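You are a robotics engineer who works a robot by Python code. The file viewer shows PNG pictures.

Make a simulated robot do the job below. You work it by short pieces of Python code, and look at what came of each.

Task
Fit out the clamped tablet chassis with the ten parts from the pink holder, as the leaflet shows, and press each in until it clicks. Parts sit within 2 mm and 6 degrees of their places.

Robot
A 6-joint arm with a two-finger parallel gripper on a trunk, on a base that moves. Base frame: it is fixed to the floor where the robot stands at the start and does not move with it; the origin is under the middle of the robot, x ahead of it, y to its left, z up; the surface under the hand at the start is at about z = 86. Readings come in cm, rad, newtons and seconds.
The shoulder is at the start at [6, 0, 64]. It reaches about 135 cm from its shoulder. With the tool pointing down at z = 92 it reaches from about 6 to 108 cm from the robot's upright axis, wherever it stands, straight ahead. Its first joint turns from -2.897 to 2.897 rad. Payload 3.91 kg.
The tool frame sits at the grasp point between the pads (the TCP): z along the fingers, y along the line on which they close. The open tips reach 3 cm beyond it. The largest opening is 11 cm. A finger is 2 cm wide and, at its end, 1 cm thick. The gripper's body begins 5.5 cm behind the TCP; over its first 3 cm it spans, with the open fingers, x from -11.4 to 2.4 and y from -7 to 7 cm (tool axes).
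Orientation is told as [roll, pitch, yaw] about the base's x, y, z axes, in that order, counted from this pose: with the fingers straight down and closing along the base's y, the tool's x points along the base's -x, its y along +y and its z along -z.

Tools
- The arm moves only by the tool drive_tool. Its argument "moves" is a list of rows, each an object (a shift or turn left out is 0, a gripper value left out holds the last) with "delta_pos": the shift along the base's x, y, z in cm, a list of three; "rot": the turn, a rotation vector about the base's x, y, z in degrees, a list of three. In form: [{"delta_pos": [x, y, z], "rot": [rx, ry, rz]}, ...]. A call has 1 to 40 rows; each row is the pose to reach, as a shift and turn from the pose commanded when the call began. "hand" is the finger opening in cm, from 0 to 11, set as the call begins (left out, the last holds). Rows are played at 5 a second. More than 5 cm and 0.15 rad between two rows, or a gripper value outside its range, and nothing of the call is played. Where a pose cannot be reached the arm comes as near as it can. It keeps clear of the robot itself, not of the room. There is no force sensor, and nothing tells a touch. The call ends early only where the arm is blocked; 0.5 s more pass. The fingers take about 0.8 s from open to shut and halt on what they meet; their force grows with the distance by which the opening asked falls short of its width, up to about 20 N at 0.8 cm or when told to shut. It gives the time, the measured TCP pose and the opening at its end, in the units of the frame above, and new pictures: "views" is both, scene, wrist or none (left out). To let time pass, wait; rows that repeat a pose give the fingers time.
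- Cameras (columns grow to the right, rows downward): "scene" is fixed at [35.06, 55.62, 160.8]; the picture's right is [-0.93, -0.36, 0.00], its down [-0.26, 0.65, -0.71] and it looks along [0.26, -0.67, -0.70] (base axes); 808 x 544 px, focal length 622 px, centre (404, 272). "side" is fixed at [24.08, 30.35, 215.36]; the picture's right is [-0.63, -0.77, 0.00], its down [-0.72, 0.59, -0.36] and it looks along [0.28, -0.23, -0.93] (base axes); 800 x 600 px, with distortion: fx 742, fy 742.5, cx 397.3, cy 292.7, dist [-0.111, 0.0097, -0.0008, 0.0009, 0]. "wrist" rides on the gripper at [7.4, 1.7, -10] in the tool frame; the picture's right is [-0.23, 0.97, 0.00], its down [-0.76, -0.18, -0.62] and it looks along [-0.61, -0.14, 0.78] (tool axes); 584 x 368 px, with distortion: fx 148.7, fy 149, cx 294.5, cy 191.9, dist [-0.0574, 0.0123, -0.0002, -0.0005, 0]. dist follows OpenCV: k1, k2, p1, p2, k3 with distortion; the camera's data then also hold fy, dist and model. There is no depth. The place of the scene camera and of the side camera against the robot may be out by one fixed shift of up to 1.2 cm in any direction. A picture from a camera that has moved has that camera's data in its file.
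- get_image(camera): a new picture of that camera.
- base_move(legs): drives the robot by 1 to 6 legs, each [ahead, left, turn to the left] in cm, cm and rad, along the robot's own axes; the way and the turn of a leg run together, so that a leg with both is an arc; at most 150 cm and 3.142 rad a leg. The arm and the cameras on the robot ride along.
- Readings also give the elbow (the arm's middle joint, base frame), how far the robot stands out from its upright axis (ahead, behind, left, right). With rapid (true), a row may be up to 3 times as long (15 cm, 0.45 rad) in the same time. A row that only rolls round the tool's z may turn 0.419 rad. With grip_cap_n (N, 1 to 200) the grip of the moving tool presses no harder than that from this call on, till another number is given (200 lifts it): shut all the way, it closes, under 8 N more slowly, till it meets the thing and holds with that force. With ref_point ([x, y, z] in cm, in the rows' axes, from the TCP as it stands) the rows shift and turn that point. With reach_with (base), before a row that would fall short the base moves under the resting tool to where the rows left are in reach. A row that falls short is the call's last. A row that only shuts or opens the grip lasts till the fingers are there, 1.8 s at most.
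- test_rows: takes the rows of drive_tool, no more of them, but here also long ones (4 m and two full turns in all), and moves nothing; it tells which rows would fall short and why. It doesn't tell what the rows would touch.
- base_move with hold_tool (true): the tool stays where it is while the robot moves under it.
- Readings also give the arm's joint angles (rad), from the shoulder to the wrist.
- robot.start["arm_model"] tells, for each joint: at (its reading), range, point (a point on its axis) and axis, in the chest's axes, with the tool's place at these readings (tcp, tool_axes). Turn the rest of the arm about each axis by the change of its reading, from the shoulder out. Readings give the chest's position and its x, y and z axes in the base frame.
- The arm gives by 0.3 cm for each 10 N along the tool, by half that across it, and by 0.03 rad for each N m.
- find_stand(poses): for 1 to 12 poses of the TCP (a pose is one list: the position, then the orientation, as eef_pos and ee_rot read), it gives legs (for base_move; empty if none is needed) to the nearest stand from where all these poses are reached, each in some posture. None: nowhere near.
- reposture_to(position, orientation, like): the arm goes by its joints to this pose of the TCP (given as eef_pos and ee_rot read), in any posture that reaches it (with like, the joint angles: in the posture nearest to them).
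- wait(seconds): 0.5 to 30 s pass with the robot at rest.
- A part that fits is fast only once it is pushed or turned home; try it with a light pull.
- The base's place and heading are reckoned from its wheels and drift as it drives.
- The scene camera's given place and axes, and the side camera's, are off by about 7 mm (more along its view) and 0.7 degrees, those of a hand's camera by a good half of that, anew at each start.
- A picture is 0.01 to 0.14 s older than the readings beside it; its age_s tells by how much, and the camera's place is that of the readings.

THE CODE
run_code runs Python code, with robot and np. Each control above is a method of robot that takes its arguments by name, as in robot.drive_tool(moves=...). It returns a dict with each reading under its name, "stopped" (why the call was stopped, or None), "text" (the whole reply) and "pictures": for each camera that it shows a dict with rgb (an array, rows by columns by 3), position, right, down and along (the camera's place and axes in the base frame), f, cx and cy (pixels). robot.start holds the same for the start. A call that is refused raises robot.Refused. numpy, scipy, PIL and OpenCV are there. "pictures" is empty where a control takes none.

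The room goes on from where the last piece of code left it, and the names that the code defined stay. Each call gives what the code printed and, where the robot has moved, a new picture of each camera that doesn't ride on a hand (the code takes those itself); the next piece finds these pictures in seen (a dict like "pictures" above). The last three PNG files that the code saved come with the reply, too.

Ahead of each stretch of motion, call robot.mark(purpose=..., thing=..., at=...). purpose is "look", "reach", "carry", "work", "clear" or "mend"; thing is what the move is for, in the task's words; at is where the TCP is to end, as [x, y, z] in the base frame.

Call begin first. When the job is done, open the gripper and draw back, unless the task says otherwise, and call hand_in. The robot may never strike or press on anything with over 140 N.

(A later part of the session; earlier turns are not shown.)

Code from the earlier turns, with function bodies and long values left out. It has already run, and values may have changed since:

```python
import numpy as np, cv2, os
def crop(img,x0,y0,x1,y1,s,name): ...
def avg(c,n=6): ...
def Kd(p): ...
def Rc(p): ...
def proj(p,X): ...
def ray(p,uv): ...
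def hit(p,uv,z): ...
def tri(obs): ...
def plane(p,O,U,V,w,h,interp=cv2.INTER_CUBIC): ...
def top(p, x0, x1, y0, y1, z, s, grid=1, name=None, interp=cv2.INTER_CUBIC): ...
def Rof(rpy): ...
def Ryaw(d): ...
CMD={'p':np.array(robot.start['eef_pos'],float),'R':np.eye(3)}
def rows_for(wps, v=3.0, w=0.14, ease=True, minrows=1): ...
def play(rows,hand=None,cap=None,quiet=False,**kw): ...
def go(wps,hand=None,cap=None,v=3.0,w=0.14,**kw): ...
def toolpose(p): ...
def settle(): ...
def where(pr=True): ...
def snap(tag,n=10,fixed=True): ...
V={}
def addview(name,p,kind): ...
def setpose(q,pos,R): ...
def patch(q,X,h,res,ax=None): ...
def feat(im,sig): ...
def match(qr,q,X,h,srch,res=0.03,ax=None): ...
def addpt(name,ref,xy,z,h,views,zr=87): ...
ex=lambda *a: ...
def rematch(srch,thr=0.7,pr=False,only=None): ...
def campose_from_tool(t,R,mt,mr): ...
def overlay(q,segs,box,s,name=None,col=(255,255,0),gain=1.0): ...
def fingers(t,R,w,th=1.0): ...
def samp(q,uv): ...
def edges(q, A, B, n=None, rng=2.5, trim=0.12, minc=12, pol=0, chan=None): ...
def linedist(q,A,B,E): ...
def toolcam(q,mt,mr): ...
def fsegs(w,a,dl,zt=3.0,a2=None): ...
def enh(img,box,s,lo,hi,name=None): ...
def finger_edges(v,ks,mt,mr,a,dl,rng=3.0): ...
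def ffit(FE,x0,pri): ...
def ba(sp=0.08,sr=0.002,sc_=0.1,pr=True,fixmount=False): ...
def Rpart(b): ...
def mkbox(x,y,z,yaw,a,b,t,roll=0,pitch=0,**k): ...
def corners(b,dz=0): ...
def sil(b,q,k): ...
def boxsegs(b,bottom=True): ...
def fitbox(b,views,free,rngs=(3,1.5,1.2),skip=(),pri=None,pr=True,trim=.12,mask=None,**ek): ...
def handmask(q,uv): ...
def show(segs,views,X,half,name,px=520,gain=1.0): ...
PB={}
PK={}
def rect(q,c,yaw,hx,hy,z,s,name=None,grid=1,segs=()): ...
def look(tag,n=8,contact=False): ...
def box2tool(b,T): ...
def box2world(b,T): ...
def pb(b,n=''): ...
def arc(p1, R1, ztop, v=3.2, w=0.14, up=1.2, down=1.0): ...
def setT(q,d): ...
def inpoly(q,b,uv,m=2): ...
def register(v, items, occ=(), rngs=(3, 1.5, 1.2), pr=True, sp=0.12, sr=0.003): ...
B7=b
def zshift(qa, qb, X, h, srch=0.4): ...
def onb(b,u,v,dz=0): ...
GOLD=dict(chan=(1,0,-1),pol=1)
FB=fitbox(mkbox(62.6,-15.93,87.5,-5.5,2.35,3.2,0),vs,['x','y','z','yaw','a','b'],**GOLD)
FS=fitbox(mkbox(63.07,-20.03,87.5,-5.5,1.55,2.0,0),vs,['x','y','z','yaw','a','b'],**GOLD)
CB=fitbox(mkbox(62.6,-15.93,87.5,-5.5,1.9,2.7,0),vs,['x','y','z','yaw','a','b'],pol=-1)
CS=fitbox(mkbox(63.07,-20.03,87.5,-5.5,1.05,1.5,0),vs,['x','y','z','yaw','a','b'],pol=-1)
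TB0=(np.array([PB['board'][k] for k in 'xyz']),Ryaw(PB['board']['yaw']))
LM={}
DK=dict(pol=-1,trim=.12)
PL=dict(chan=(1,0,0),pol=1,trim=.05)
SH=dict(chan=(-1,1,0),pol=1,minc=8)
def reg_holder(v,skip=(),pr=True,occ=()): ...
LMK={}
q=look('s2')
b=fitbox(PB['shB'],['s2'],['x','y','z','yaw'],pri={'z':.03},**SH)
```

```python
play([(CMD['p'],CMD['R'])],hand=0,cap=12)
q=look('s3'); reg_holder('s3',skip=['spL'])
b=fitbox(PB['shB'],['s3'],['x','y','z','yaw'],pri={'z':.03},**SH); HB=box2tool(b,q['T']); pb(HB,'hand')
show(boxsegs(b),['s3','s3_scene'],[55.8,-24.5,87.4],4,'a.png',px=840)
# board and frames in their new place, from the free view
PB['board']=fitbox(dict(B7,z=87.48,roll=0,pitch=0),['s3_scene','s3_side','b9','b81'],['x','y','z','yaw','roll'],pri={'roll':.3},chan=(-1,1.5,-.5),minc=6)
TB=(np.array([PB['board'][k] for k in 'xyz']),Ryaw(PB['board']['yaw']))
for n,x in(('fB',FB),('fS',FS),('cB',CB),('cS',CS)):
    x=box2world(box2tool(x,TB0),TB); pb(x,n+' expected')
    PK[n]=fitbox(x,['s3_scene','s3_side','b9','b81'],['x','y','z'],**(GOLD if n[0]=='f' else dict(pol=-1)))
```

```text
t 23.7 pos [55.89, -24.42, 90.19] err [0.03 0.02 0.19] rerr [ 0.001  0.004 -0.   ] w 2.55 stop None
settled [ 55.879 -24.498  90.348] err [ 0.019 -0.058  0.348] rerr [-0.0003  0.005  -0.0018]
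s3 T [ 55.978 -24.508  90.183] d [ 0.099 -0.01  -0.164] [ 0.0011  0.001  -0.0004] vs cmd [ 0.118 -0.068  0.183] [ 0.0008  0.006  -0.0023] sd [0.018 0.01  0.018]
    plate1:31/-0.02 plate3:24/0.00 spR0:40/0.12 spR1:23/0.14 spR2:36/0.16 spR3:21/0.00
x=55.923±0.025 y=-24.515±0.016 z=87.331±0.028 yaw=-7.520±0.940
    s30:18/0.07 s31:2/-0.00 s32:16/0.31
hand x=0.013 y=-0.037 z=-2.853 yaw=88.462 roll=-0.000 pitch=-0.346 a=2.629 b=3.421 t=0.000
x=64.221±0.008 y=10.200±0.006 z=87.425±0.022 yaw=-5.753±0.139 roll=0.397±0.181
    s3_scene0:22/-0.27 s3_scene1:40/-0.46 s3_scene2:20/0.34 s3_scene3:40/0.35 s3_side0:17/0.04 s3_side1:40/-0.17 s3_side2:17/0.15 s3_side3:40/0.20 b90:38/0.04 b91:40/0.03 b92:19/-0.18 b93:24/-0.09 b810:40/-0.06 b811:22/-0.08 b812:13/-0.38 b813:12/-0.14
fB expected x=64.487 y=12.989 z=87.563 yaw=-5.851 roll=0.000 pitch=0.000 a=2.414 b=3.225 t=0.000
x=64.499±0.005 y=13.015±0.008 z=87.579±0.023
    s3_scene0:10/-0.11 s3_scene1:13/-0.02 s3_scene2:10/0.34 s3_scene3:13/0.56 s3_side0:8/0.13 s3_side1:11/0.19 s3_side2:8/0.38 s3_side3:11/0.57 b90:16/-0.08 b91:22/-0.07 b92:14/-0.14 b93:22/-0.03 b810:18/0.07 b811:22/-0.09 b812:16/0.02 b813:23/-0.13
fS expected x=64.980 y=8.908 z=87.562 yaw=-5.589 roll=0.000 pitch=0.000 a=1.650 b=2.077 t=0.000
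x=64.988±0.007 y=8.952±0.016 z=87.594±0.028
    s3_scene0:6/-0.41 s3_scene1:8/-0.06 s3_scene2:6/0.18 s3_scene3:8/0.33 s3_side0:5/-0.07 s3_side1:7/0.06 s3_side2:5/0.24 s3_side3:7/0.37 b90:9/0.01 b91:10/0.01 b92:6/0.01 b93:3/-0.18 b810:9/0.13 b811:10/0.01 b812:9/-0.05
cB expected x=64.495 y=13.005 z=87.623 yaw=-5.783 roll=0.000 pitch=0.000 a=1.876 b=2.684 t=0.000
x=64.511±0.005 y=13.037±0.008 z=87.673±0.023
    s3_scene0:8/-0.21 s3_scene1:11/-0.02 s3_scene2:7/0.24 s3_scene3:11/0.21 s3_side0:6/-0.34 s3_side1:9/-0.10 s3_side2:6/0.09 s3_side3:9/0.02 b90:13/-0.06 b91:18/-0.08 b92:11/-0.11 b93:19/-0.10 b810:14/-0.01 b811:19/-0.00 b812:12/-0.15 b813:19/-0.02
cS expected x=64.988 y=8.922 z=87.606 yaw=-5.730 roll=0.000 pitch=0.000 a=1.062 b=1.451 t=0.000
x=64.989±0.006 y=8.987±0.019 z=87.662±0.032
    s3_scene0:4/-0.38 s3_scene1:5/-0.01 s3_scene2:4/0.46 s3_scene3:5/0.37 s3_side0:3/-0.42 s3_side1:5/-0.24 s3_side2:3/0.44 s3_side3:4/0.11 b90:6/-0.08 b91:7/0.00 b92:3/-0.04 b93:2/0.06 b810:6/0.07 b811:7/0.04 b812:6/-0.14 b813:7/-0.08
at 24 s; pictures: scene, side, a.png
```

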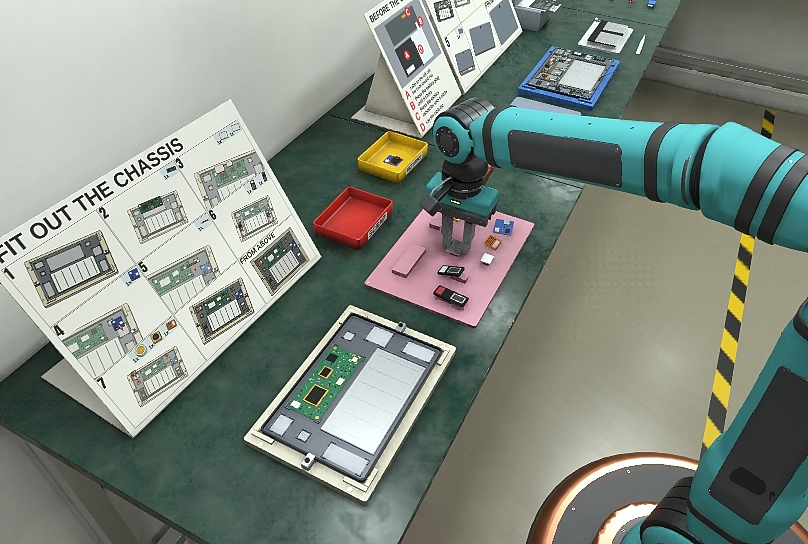

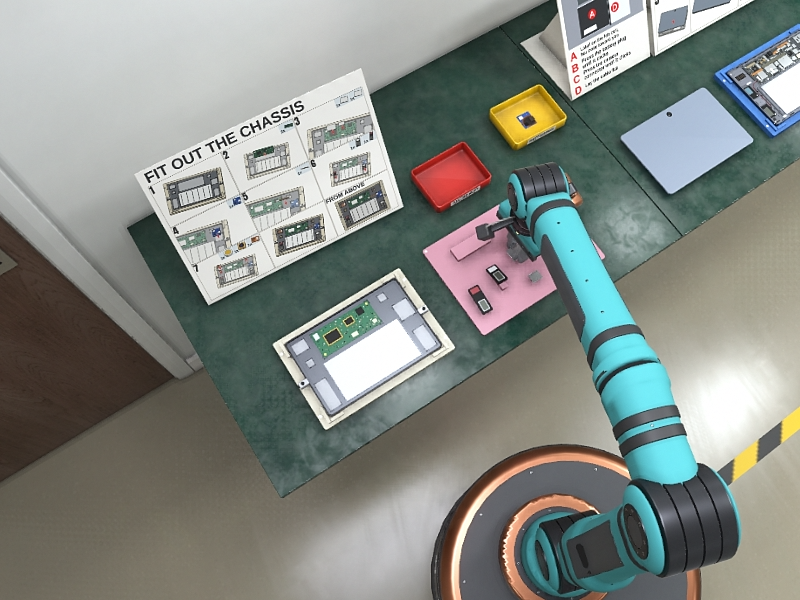

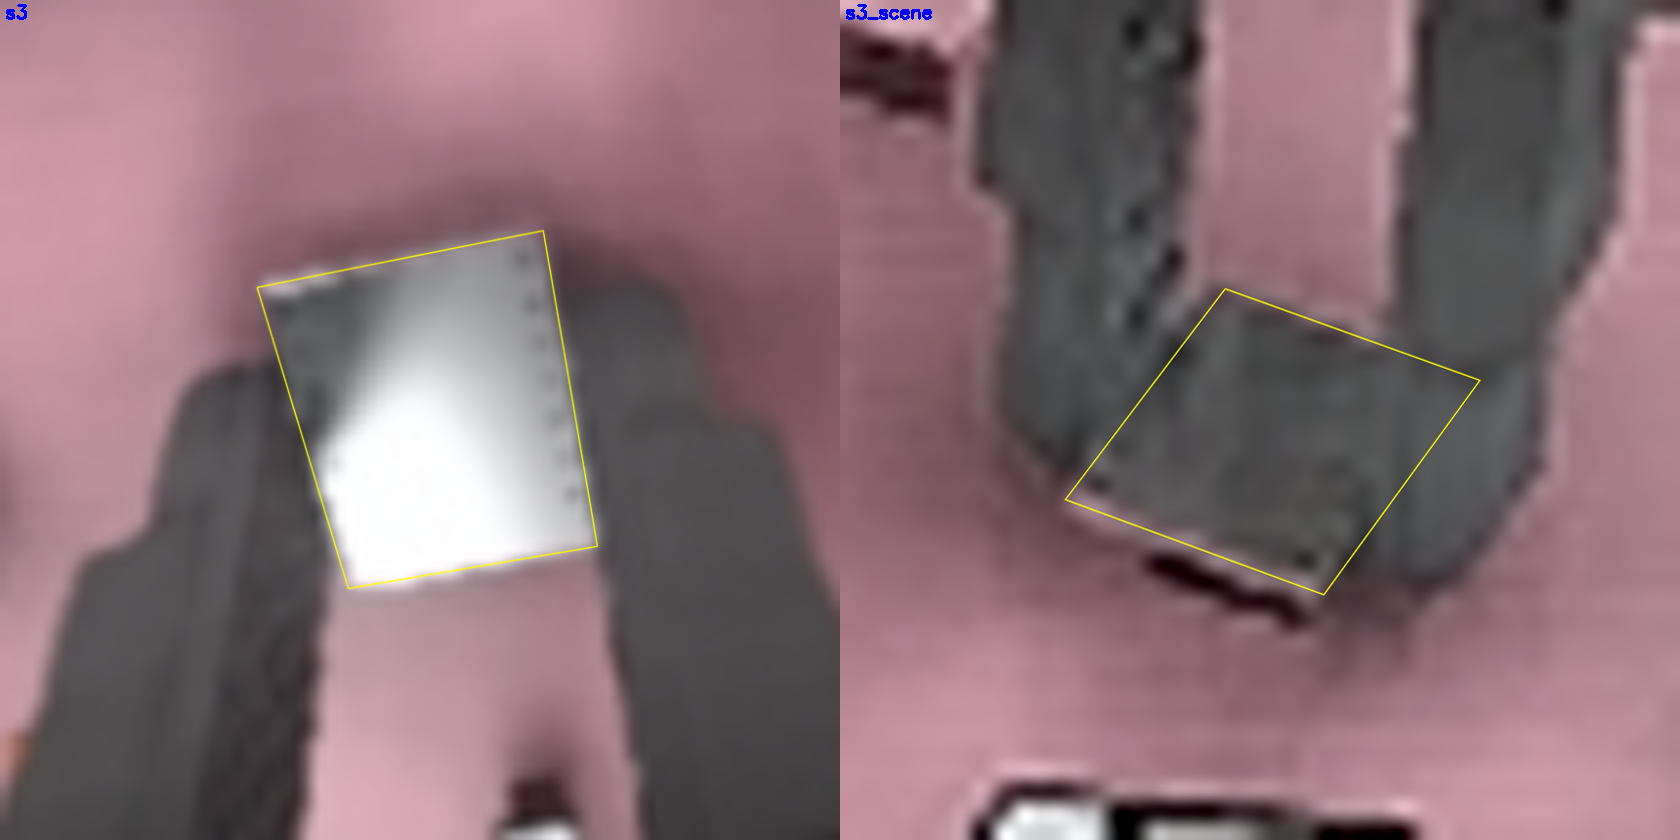

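```python
HB.update(y=0,yaw=90,roll=0,pitch=0,x=0.0)
PB['board'].update(z=87.46,roll=0,yaw=-5.9)
TB=(np.array([PB['board'][k] for k in 'xyz']),Ryaw(PB['board']['yaw']))
vs=['w2','w3b','b1','b2']
WC=fitbox(mkbox(64.35,-13.52,87.5,-5.5,1.3,.95,0),vs,['x','y','z','a','b'],pol=1)
CC=fitbox(mkbox(60.42,-19.36,87.5,-5.5,.85,1.25,0),vs,['x','y','z','a','b'],pol=1)
KC=fitbox(mkbox(63.52,-22.73,87.45,-5.5,1.35,1.35,0),vs,['x','y','z','a','b'],pol=-1)
SK=fitbox(mkbox(60.21,-23.75,87.48,-5.5,.75,.75,0),['w1','w2','w3b','b1','b2','side'],['x','y','z','a','b'],pol=1)
ONB={n:box2tool(x,TB0) for n,x in dict(fB=FB,fS=FS,cB=CB,cS=CS,wc=WC,cc=CC,kc=KC,sk=SK).items()}
for n in ONB: ONB[n]['yaw']=0; PK[n]=box2world(ONB[n],TB); pb(ONB[n],n)
GRN=dict(chan=(-1,1.5,-.5),minc=6,trim=.1)
CH={'fB':GOLD,'fS':GOLD,'cB':DK,'cS':DK,'wc':dict(pol=1),'cc':dict(pol=1),'kc':DK}
def reg_board(v,occ=(),skip=(),pr=True,extra=()):
    return register(v,[('bd',PB['board'],GRN)]+[(n,PK[n],CH[n]) for n in CH if n not in skip]+list(extra),occ=occ,pr=pr)
for v in('b9','b81'): reg_board(v)
robot.mark(purpose='carry',thing='large shield',at=[PK['fB']['x'],PK['fB']['y'],90.6])
play(arc([PK['fB']['x'],PK['fB']['y'],91.35],Ryaw(-95.9),94.0,v=3.8))
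q=look('s4'); reg_board('s4',occ=[dict(box2world(HB,q['T']),t=.25)],skip=['fB','cB'])
b=fitbox(box2world(HB,q['T']),['s4'],['x','y','z','yaw'],pri={'z':.03},pol=1); pb(box2tool(b,q['T']),'hand'); pb(b,'shield'); pb(PK['fB'],'frame')
show(boxsegs(b)+[(s,(255,0,0)) for s in boxsegs(PK['fB'])],['s4','s4_scene'],[64.5,13,87.8],4,'a.png',px=840)
```

```text
x=64.438±0.004 y=-13.507±0.003 z=87.489±0.021 a=1.226±0.007 b=0.917±0.006
    w20:7/-0.00 w21:7/0.17 w22:7/-0.01 w23:7/0.08 w3b0:8/0.04 w3b1:6/0.00 w3b2:8/0.15 w3b3:7/0.07 b10:11/-0.06 b11:8/-0.01 b12:10/-0.03 b13:9/-0.16 b20:11/0.03 b21:9/-0.08 b22:10/-0.03 b23:9/-0.05
x=60.444±0.007 y=-19.325±0.010 z=87.496±0.021 a=0.798±0.010 b=1.209±0.011
    w20:4/0.10 w21:6/0.13 w22:4/0.12 w23:6/0.24 w3b0:4/-0.10 w3b1:5/0.04 w3b2:4/0.05 w3b3:5/0.12 b10:5/0.02 b11:6/-0.03 b12:4/-0.18 b13:6/-0.19 b20:5/-0.09 b21:6/-0.11 b22:4/-0.17 b23:6/-0.17
x=63.444±0.005 y=-22.698±0.020 z=87.453±0.026 a=1.405±0.011 b=1.437±0.013
    w20:6/-0.25 w21:6/-0.13 w22:6/-0.15 w23:6/-0.09 w3b0:7/0.04 w3b1:5/0.05 w3b2:4/0.02 w3b3:5/0.05 b10:8/0.09 b11:6/0.01 b12:7/0.07 b13:6/0.12 b20:8/0.05 b21:6/0.06 b22:7/0.10 b23:6/-0.01
x=60.217±0.007 y=-23.722±0.012 z=87.471±0.016 a=0.711±0.012 b=0.799±0.015
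    w10:3/-0.25 w11:3/-0.05 w12:3/-0.02 w13:3/-0.11 w20:3/0.06 w21:3/0.08 w22:3/-0.15 w23:3/0.03 w3b0:3/-0.08 w3b1:3/0.02 w3b2:3/0.02 w3b3:3/-0.10 b10:3/0.44 b11:3/0.03 b12:3/0.05 b13:3/0.06 b20:3/0.06 b21:3/-0.05 b22:3/0.03 b23:3/0.18 side0:3/-0.08 side1:3/-0.08 side2:3/-0.20 side3:3/-0.16
fB x=-0.015 y=2.802 z=0.138 yaw=0.000 roll=0.000 pitch=0.000 a=2.414 b=3.225 t=0.000
fS x=0.885 y=-1.209 z=0.137 yaw=0.000 roll=0.000 pitch=0.000 a=1.650 b=2.077 t=0.000
cB x=-0.009 y=2.818 z=0.198 yaw=0.000 roll=0.000 pitch=0.000 a=1.876 b=2.684 t=0.000
cS x=0.891 y=-1.195 z=0.182 yaw=0.000 roll=0.000 pitch=0.000 a=1.062 b=1.451 t=0.000
wc x=1.600 y=5.366 z=0.152 yaw=0.000 roll=0.000 pitch=0.000 a=1.226 b=0.917 t=0.000
cc x=-1.818 y=-0.809 z=0.160 yaw=0.000 roll=0.000 pitch=0.000 a=0.798 b=1.209 t=0.000
kc x=1.492 y=-3.879 z=0.116 yaw=0.000 roll=0.000 pitch=0.000 a=1.405 b=1.437 t=0.000
sk x=-1.622 y=-5.207 z=0.134 yaw=0.000 roll=0.000 pitch=0.000 a=0.711 b=0.799 t=0.000
b9 T [63.662  9.55  93.592] d [0.108 0.021 0.023] [ 0.0009 -0.0007 -0.0008] vs cmd [-0.138  0.05   0.092] [ 0.0005  0.0008 -0.0014] sd [0.019 0.017 0.021]
    bd0:40/-0.11 bd1:40/0.14 bd2:20/-0.02 bd3:24/-0.02 fB0:13/0.01 fB1:17/-0.00 fB2:11/-0.05 fB3:17/0.03 fS0:7/0.00 fS1:8/-0.06 fS2:5/0.13 cB0:12/0.05 cB1:18/-0.02 cB2:11/-0.03 cB3:18/-0.01 cS0:6/0.00 cS1:7/-0.01 cS2:3/-0.02 wc0:7/-0.16 wc1:6/0.07 wc2:7/-0.13 wc3:6/0.02 cc0:3/0.05 cc1:5/0.19 cc2:3/0.03 cc3:5/0.03 kc1:6/-0.17
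b81 T [64.188 10.976 90.692] d [ 0.05   0.094 -0.054] [-0.0004  0.0003 -0.0001] vs cmd [-0.092  0.026  0.842] [-0.0017  0.0015 -0.0019] sd [0.01  0.009 0.019]
    bd0:40/-0.12 bd1:23/0.19 bd2:12/-0.15 bd3:13/-0.03 fB0:14/0.24 fB1:17/-0.02 fB2:12/0.12 fB3:18/-0.05 fS0:8/0.05 fS1:8/-0.06 fS2:7/0.20 cB0:14/0.14 cB1:18/0.09 cB2:12/0.01 cB3:19/0.07 cS0:6/0.00 cS1:7/0.03 cS2:6/0.06 cS3:7/0.05 wc0:8/-0.14 wc1:6/-0.00 wc2:7/0.04 wc3:6/0.00 cc2:3/-0.19 cc3:4/0.08 kc0:4/-0.01 kc1:5/-0.01 kc2:4/0.02
t 28.1 pos [64.36, 13.25, 91.62] err [-0.13  0.26  0.27] rerr [0.002 0.006 0.001] w 2.55 stop None
settled [64.413 12.958 91.397] err [-0.081 -0.03   0.047] rerr [-0.0004  0.0046  0.0004]
s4 T [64.506 12.993 91.362] d [ 0.093  0.034 -0.035] [ 0.0003 -0.0002 -0.001 ] vs cmd [0.012 0.004 0.012] [-0.      0.0044 -0.0006] sd [0.013 0.015 0.031]
    bd0:39/-0.16 bd1:18/0.16 bd3:6/0.01 fS0:5/0.12 fS1:7/0.00 fS2:3/0.37 cS0:4/-0.16 cS1:6/-0.08 cS2:3/-0.23 wc0:7/0.02 wc1:5/0.10 wc2:6/-0.11 wc3:5/0.04 cc2:3/-0.10 cc3:4/0.05 kc1:5/-0.01
x=64.764±0.015 y=12.982±0.019 z=88.522±0.029 yaw=-8.335±1.240
    s40:18/0.14 s41:6/0.01 s42:15/0.41
hand x=-0.017 y=0.270 z=-2.839 yaw=87.602 roll=0.010 pitch=0.001 a=2.629 b=3.421 t=0.000
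shield x=64.764 y=12.982 z=88.522 yaw=-8.335 roll=-0.028 pitch=0.250 a=2.629 b=3.421 t=0.000
frame x=64.494 y=12.988 z=87.598 yaw=-5.900 roll=0.000 pitch=0.000 a=2.414 b=3.225 t=0.000
at 28 s; pictures: scene, side, a.png
```

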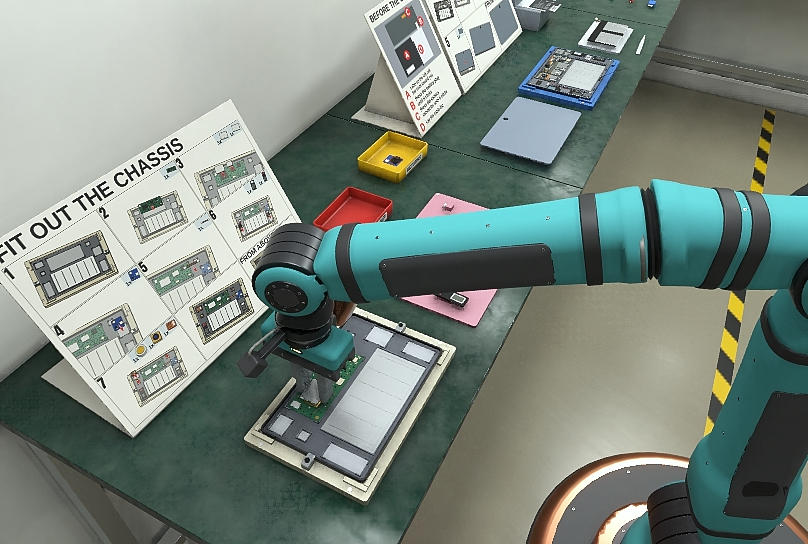

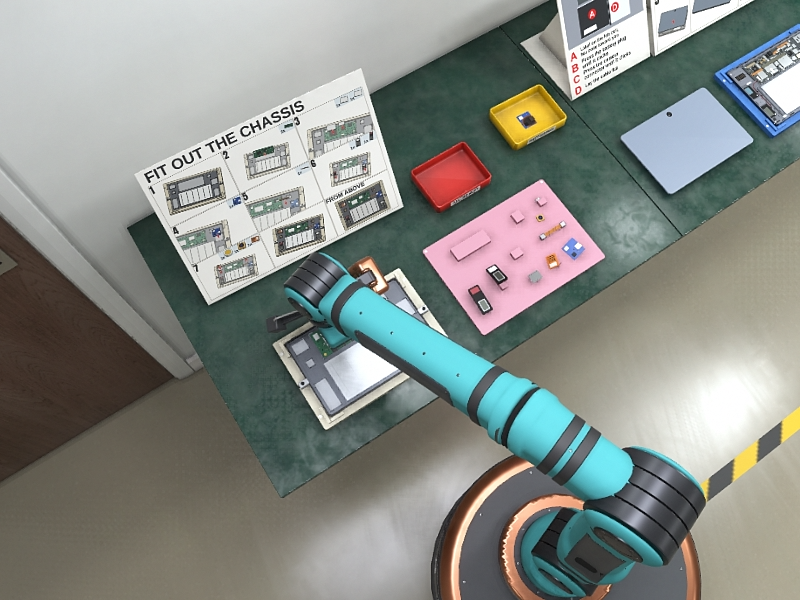

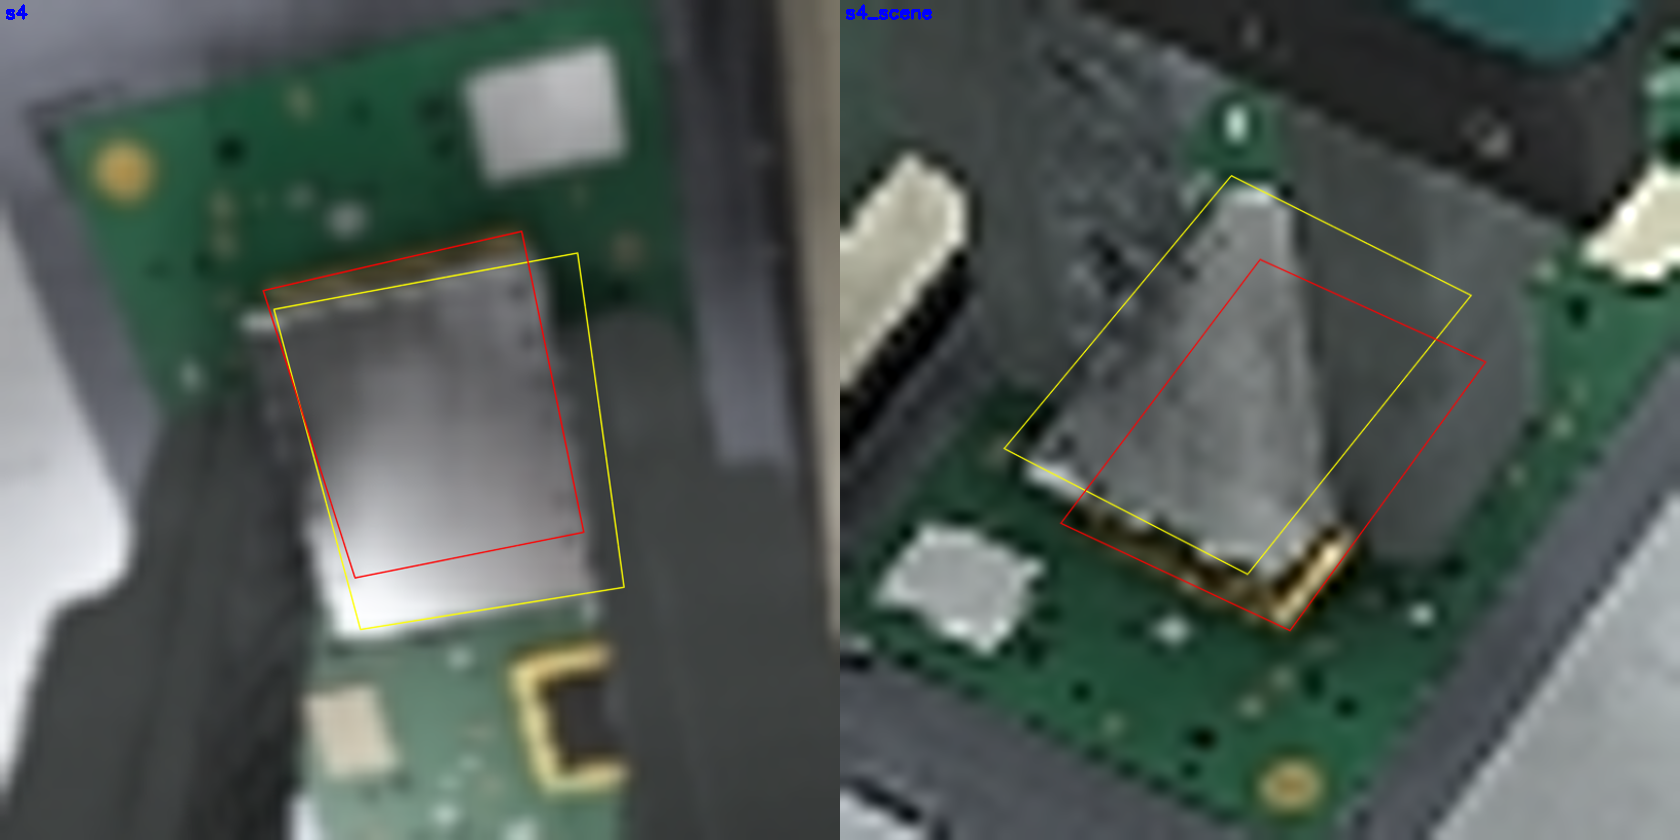

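```python
tgt=np.array([PK['fB']['x'],PK['fB']['y']])
go([([*tgt,90.7],Ryaw(-95.9))],v=.4)
q=look('s5'); reg_board('s5',occ=[dict(box2world(HB,q['T']),t=.25)],skip=['fB','cB'])
b=box2world(HB,q['T']); pb(b,'shield'); pb(PK['fB'],'frame')
show(boxsegs(b)+[(s,(255,0,0)) for s in boxsegs(PK['fB'])],['s5','s5_scene'],[64.5,13,87.8],4,'a.png',px=840)
```

```text
t 28.9 pos [64.24, 13.13, 90.88] err [-0.25  0.14  0.18] rerr [-0.     0.006  0.001] w 2.55 stop None
settled [64.21  13.092 90.828] err [-0.285  0.103  0.128] rerr [-0.001   0.0069  0.0003]
s5 T [64.406 13.029 90.722] d [ 0.196 -0.062 -0.106] [ 0.0009 -0.0002 -0.001 ] vs cmd [-0.088  0.041  0.022] [-0.0002  0.0067 -0.0007] sd [0.012 0.014 0.03 ]
    bd0:40/-0.13 bd1:15/-0.00 bd3:8/0.02 fS0:4/0.21 fS1:7/-0.01 fS2:4/0.35 cS0:3/-0.10 cS1:6/-0.06 wc0:7/-0.01 wc1:5/0.20 wc2:7/-0.14 wc3:5/0.04 cc0:3/0.14 cc2:3/-0.05 cc3:4/0.01
shield x=64.387 y=13.029 z=87.868 yaw=-5.940 roll=-0.049 pitch=0.380 a=2.629 b=3.421 t=0.000
frame x=64.494 y=12.988 z=87.598 yaw=-5.900 roll=0.000 pitch=0.000 a=2.414 b=3.225 t=0.000
at 29 s; pictures: scene, side, a.png
```

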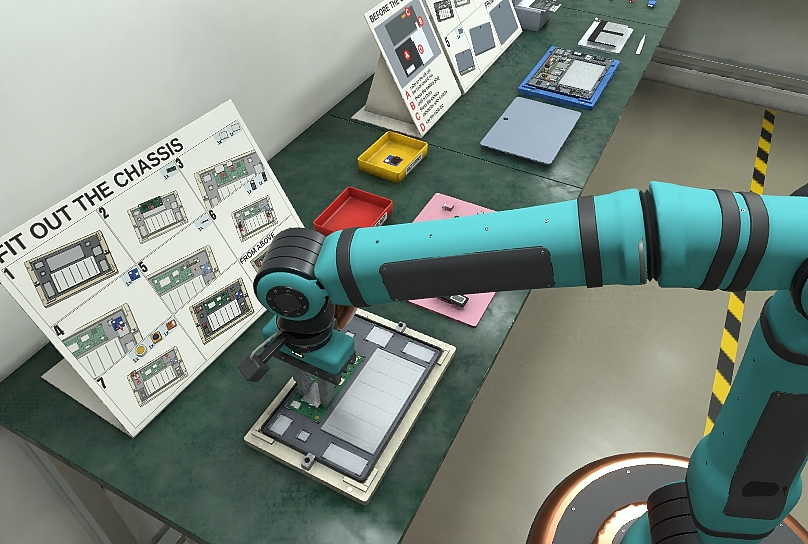

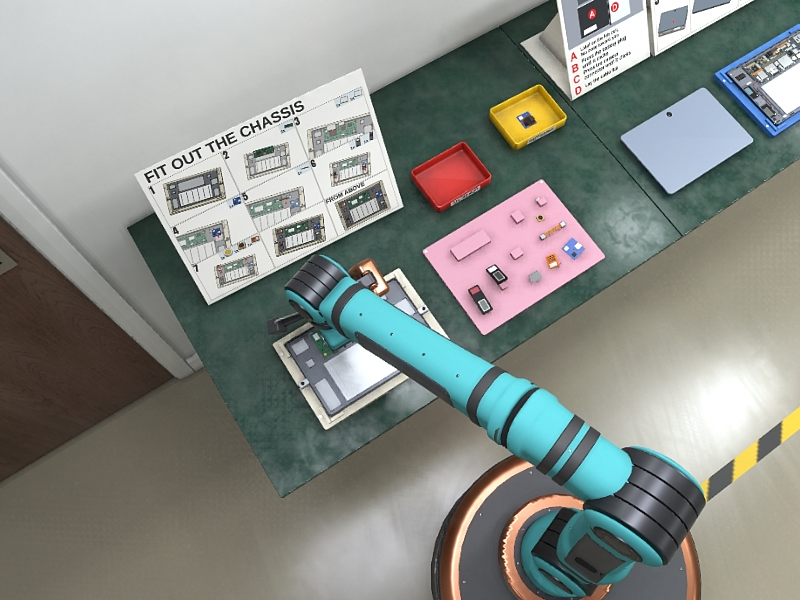

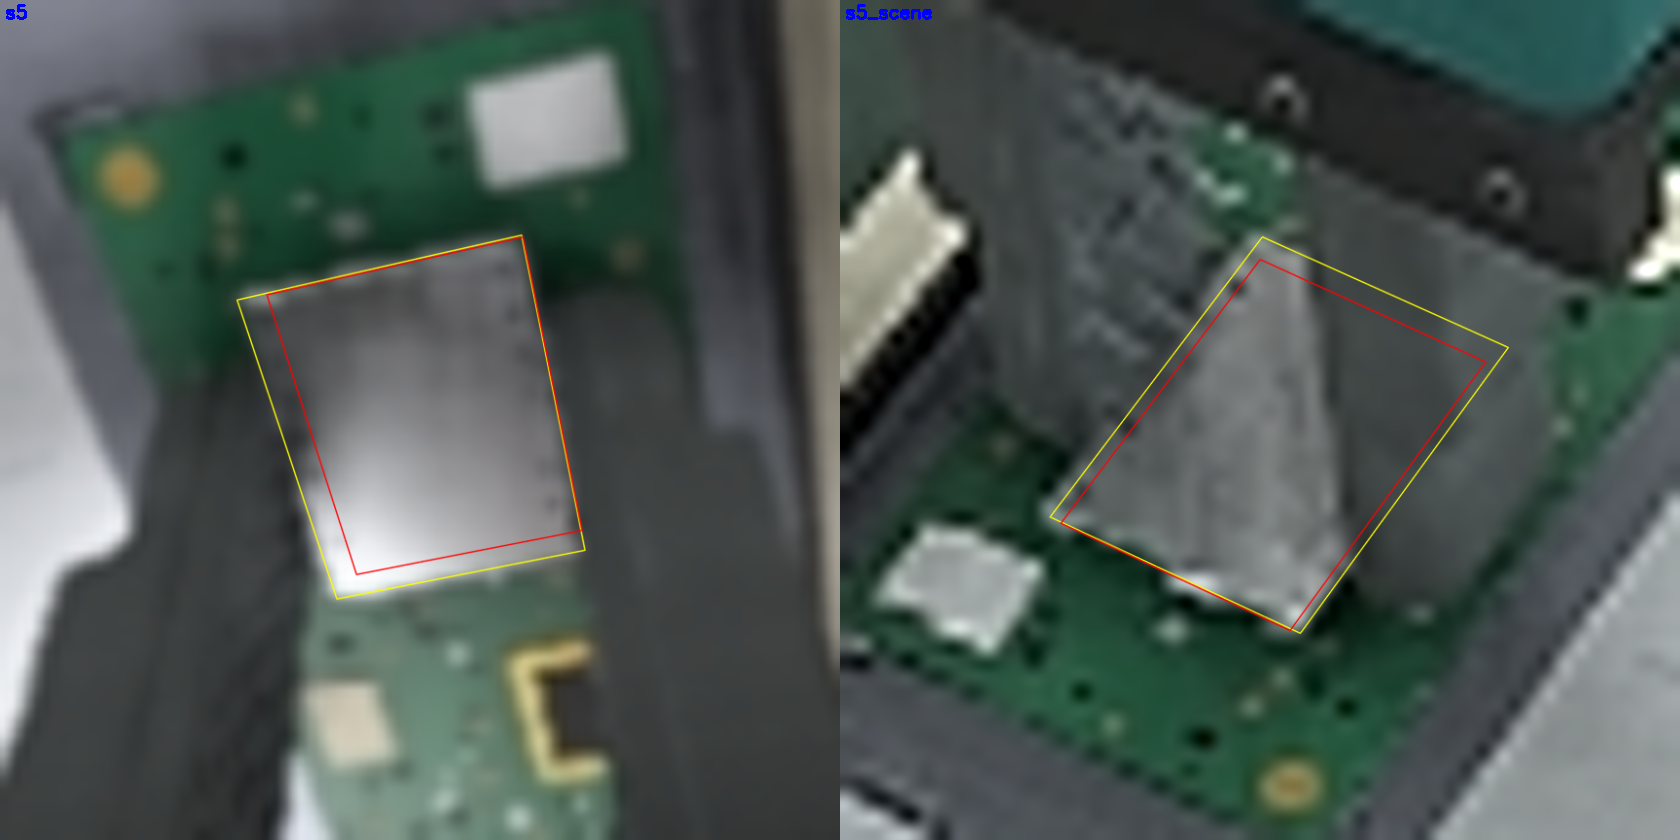

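```python
go([([tgt[0]+.10,tgt[1]-.03,90.7],Ryaw(-95.9)),([tgt[0]+.10,tgt[1]-.03,90.45],Ryaw(-95.9))])
q=look('s6',contact=True); reg_board('s6',occ=[dict(box2world(HB,q['T']),t=.25)],skip=['fB','cB'])
b=box2world(HB,q['T']); pb(b,'shield')
if np.hypot(b['x']-tgt[0],b['y']-tgt[1])<.08:
    robot.mark(purpose='work',thing='large shield',at=[*tgt,90.5])
    go([([tgt[0]+.10,tgt[1]-.03,89.95],Ryaw(-95.9))],v=.3)
    q=look('s7',contact=True); reg_board('s7',occ=[dict(box2world(HB,q['T']),t=.25)],skip=['fB','cB'])
    b=box2world(HB,q['T']); pb(b,'shield')
show(boxsegs(b)+[(s,(255,0,0)) for s in boxsegs(PK['fB'])],[q['tag'],q['tag']+'_scene'],[64.5,13,87.8],4,'a.png',px=840)
```

```text
t 29.5 pos [64.35, 13.04, 90.58] err [-0.24  0.08  0.13] rerr [-0.     0.006  0.001] w 2.55 stop None
settled [64.438 12.931 90.591] err [-0.156 -0.028  0.141] rerr [-0.0033  0.0055 -0.0004]
s6 T [64.524 12.992 90.552] d [ 0.086  0.061 -0.039] [ 0.0011  0.     -0.0019] vs cmd [-0.07   0.033  0.102] [-0.0022  0.0055 -0.0023] sd [0.011 0.014 0.03 ]
    bd0:40/-0.11 bd1:13/0.00 bd3:7/-0.22 fS0:4/0.10 fS1:7/-0.01 fS2:4/0.38 cS0:4/-0.12 cS1:6/0.01 cS2:3/-0.18 wc0:7/0.08 wc1:5/0.08 wc2:7/-0.09 wc3:5/0.07 cc2:3/-0.11 cc3:4/0.05 kc1:3/-0.09
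shield x=64.508 y=12.985 z=87.699 yaw=-6.034 roll=-0.158 pitch=0.302 a=2.629 b=3.421 t=0.000
t 30.0 pos [64.34, 13.05, 90.57] err [-0.25  0.09  0.62] rerr [-0.001  0.004  0.001] w 2.53 stop None
settled [64.429 12.937 90.581] err [-0.165 -0.022  0.631] rerr [-0.0038  0.0041 -0.0008]
s7 T [64.521 13.007 90.545] d [ 0.091  0.071 -0.036] [ 0.0008  0.0002 -0.0015] vs cmd [-0.073  0.049  0.595] [-0.003   0.0043 -0.0024] sd [0.011 0.014 0.029]
    bd0:40/-0.10 bd1:15/-0.07 bd3:7/0.03 fS0:4/0.14 fS1:7/-0.00 fS2:4/0.34 cS0:3/-0.17 cS1:6/-0.02 cS2:3/-0.05 wc0:7/0.02 wc1:5/0.09 wc2:7/-0.03 wc3:5/-0.00 cc2:3/-0.07 cc3:4/0.06 kc1:3/-0.01
shield x=64.508 y=12.999 z=87.691 yaw=-6.037 roll=-0.194 pitch=0.228 a=2.629 b=3.421 t=0.000
at 30 s; pictures: scene, side, a.png
```

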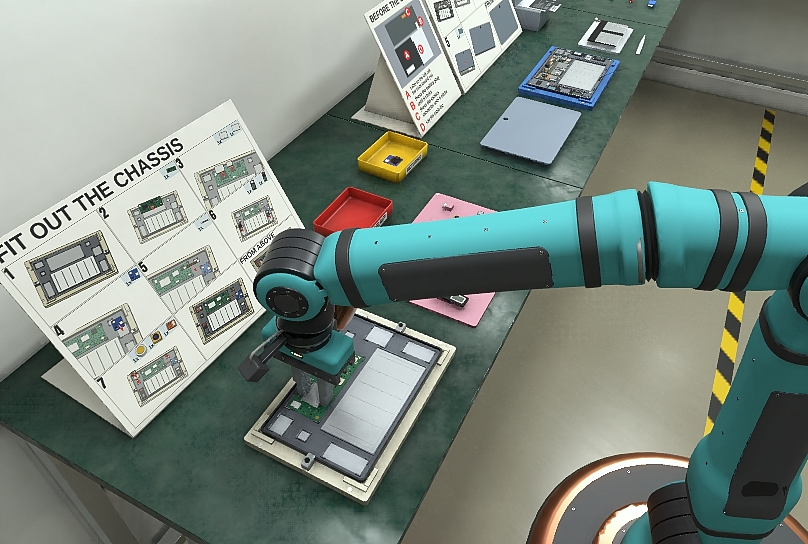

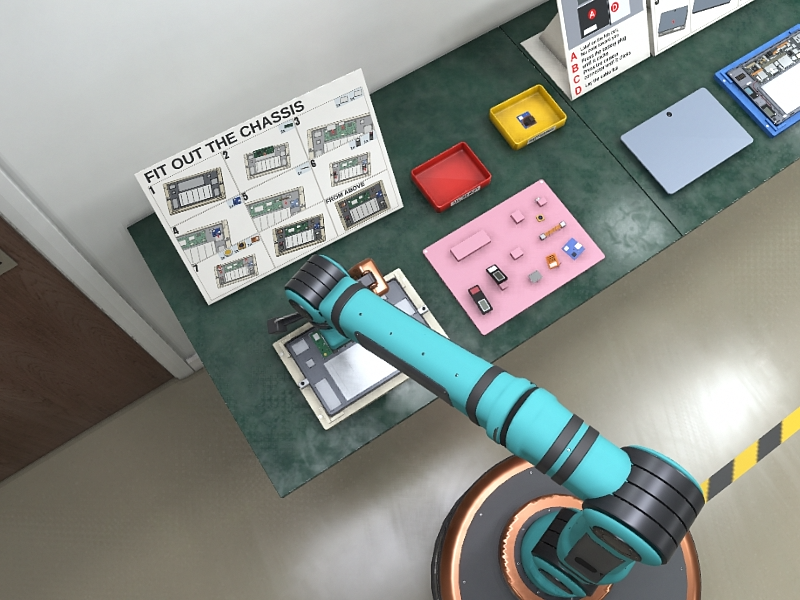

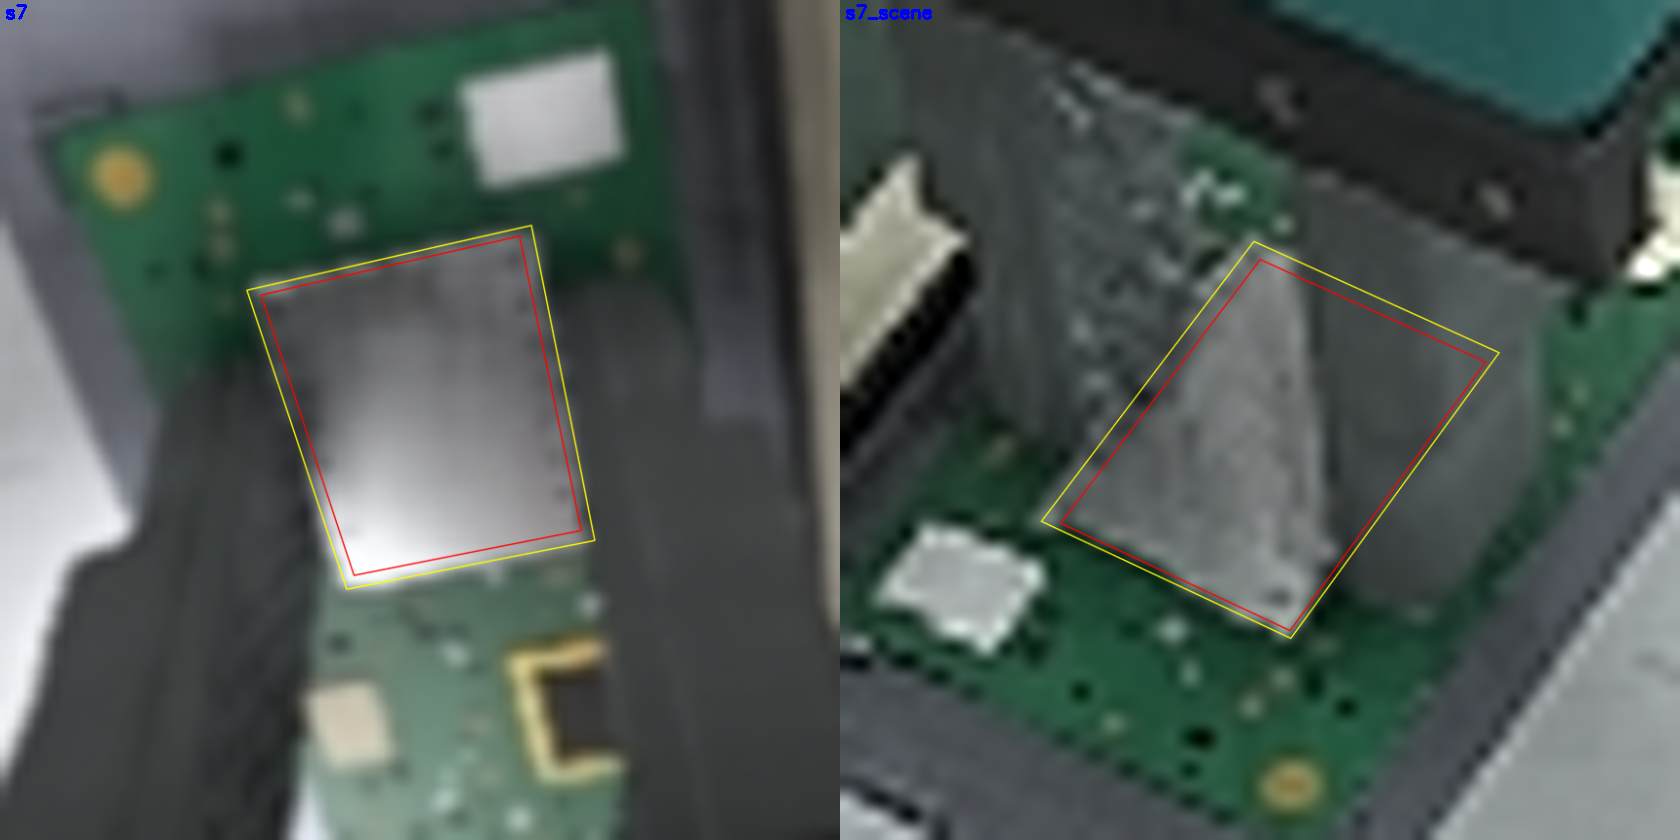

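```python
p=CMD['p'].copy()
play([([p[0]-.04,p[1],90.5],CMD['R']),([p[0]-.06,p[1],90.8],CMD['R']),([p[0]-.06,p[1],91.3],CMD['R'])],hand=2.0,cap=2)
q=look('s8'); reg_board('s8',occ=[dict(b,t=.25)],skip=['fB','cB'])
show(boxsegs(b),['s8','s8_scene'],[64.5,13,87.8],4,'a.png',px=840)
```

```text
t 31.1 pos [64.4, 13.12, 91.64] err [-0.13  0.16  0.34] rerr [-0.001  0.004  0.001] w 2.6 stop None
settled [64.458 12.833 91.552] err [-0.076 -0.126  0.252] rerr [-0.0021  0.0055 -0.0004]
s8 T [64.471 12.93  91.42 ] d [ 0.013  0.098 -0.132] [ 0.0014 -0.0004 -0.0014] vs cmd [-0.064 -0.028  0.12 ] [-0.0008  0.0051 -0.0018] sd [0.013 0.015 0.033]
    bd0:39/-0.08 bd1:19/0.21 bd3:8/-0.10 fS0:4/0.20 fS1:7/-0.00 fS2:3/0.33 cS0:4/-0.05 cS1:6/-0.05 wc0:7/-0.06 wc1:5/0.07 wc2:6/-0.11 wc3:5/0.08 cc2:3/0.04 cc3:4/0.14 kc1:4/-0.02
at 31 s; pictures: scene, side, a.png
```

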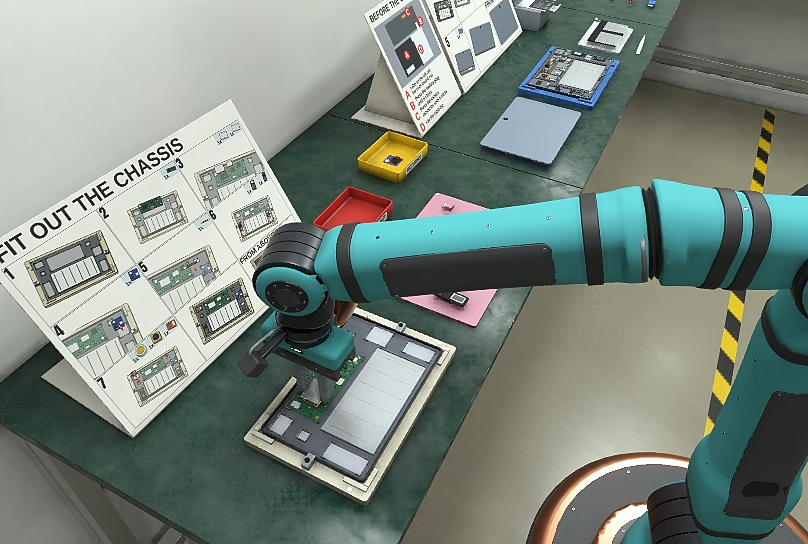

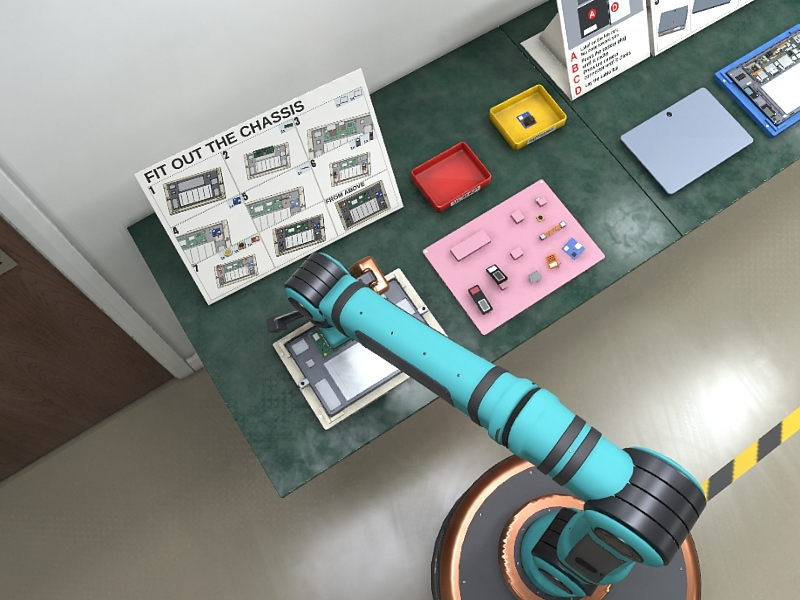

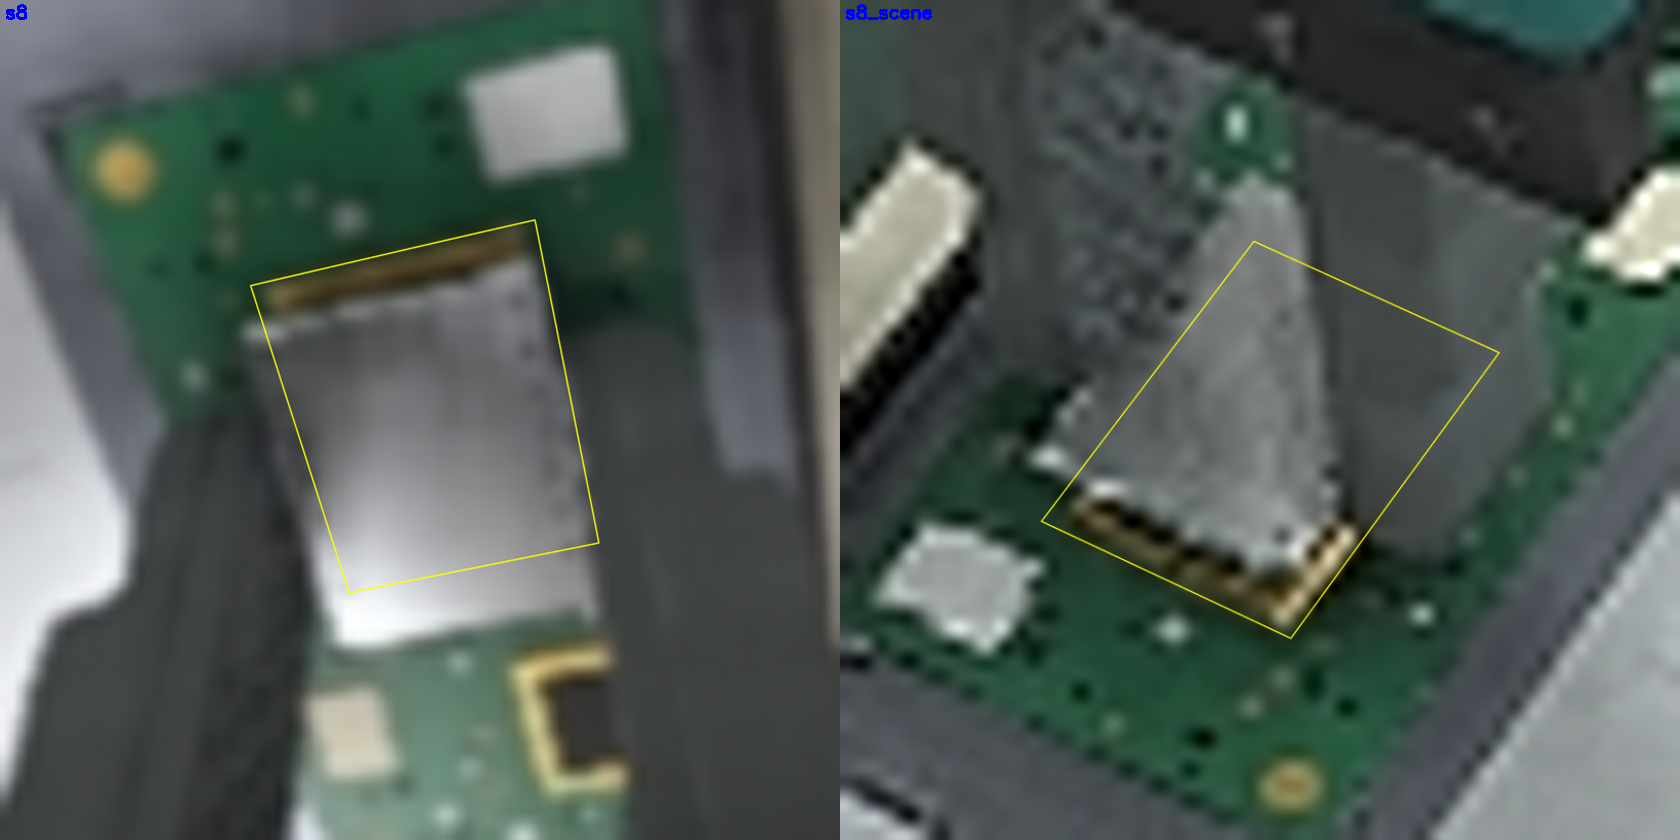

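```python
robot.mark(purpose='work',thing='large shield',at=[*tgt,90.55])
go([([tgt[0]+.08,tgt[1]-.02,90.85],Ryaw(-95.9)),([tgt[0]+.08,tgt[1]-.02,90.52],Ryaw(-95.9))],hand=2.0,cap=6)
q=look('s9',contact=True); reg_board('s9',occ=[dict(b,t=.25)],skip=['fB','cB'])
b=box2world(HB,q['T']); pb(b,'shield')
if np.hypot(b['x']-tgt[0],b['y']-tgt[1])<.08:
    play([(CMD['p'],CMD['R'])],hand=3.1)
    q=look('s10',contact=True); reg_board('s10',occ=[dict(b,t=.25)],skip=['fB','cB'])
show(boxsegs(b),[q['tag'],q['tag']+'_scene'],[64.5,13,87.8],4,'a.png',px=840)
```

```text
t 32.0 pos [64.54, 13.31, 90.71] err [-0.03  0.34  0.19] rerr [0.001 0.002 0.001] w 2.59 stop None
settled [64.501 13.044 90.715] err [-0.073  0.076  0.195] rerr [-0.0014  0.001  -0.002 ]
s9 T [64.566 13.026 90.572] d [ 0.065 -0.019 -0.143] [ 0.0008  0.0001 -0.    ] vs cmd [-0.008  0.057  0.052] [-0.0006  0.0011 -0.002 ] sd [0.011 0.014 0.03 ]
    bd0:40/-0.08 bd1:12/0.11 bd3:5/0.10 fS0:5/0.10 fS1:7/-0.01 fS2:5/0.39 cS0:4/-0.16 cS1:6/-0.01 cS2:3/-0.15 wc0:7/-0.01 wc1:5/0.09 wc2:7/-0.07 wc3:5/-0.04 cc2:3/-0.07 cc3:4/0.09
shield x=64.563 y=13.024 z=87.719 yaw=-6.017 roll=-0.038 pitch=0.060 a=2.629 b=3.421 t=0.000
t 32.5 pos [64.53, 13.33, 90.71] err [-0.04  0.36  0.19] rerr [-0.001  0.002  0.001] w 3.08 stop None
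settled [64.495 13.056 90.713] err [-0.079  0.088  0.193] rerr [-0.0021  0.0018 -0.0018]
s10 T [64.555 13.048 90.58 ] d [ 0.06  -0.008 -0.133] [ 0.0005 -0.0006  0.0003] vs cmd [-0.019  0.079  0.06 ] [-0.0017  0.0012 -0.0015] sd [0.011 0.013 0.028]
    bd0:40/-0.05 bd1:16/0.11 bd3:4/-0.08 fS0:7/0.10 fS1:7/-0.05 fS2:7/0.38 cS0:6/-0.15 cS1:6/-0.02 cS2:5/0.01 cS3:5/0.08 wc0:7/-0.04 wc1:5/0.01 wc2:7/-0.09 wc3:5/0.07 cc0:3/-0.06 cc1:4/0.02 cc2:3/-0.09 cc3:4/-0.02 kc0:4/0.27
at 33 s; pictures: scene, side, a.png
```

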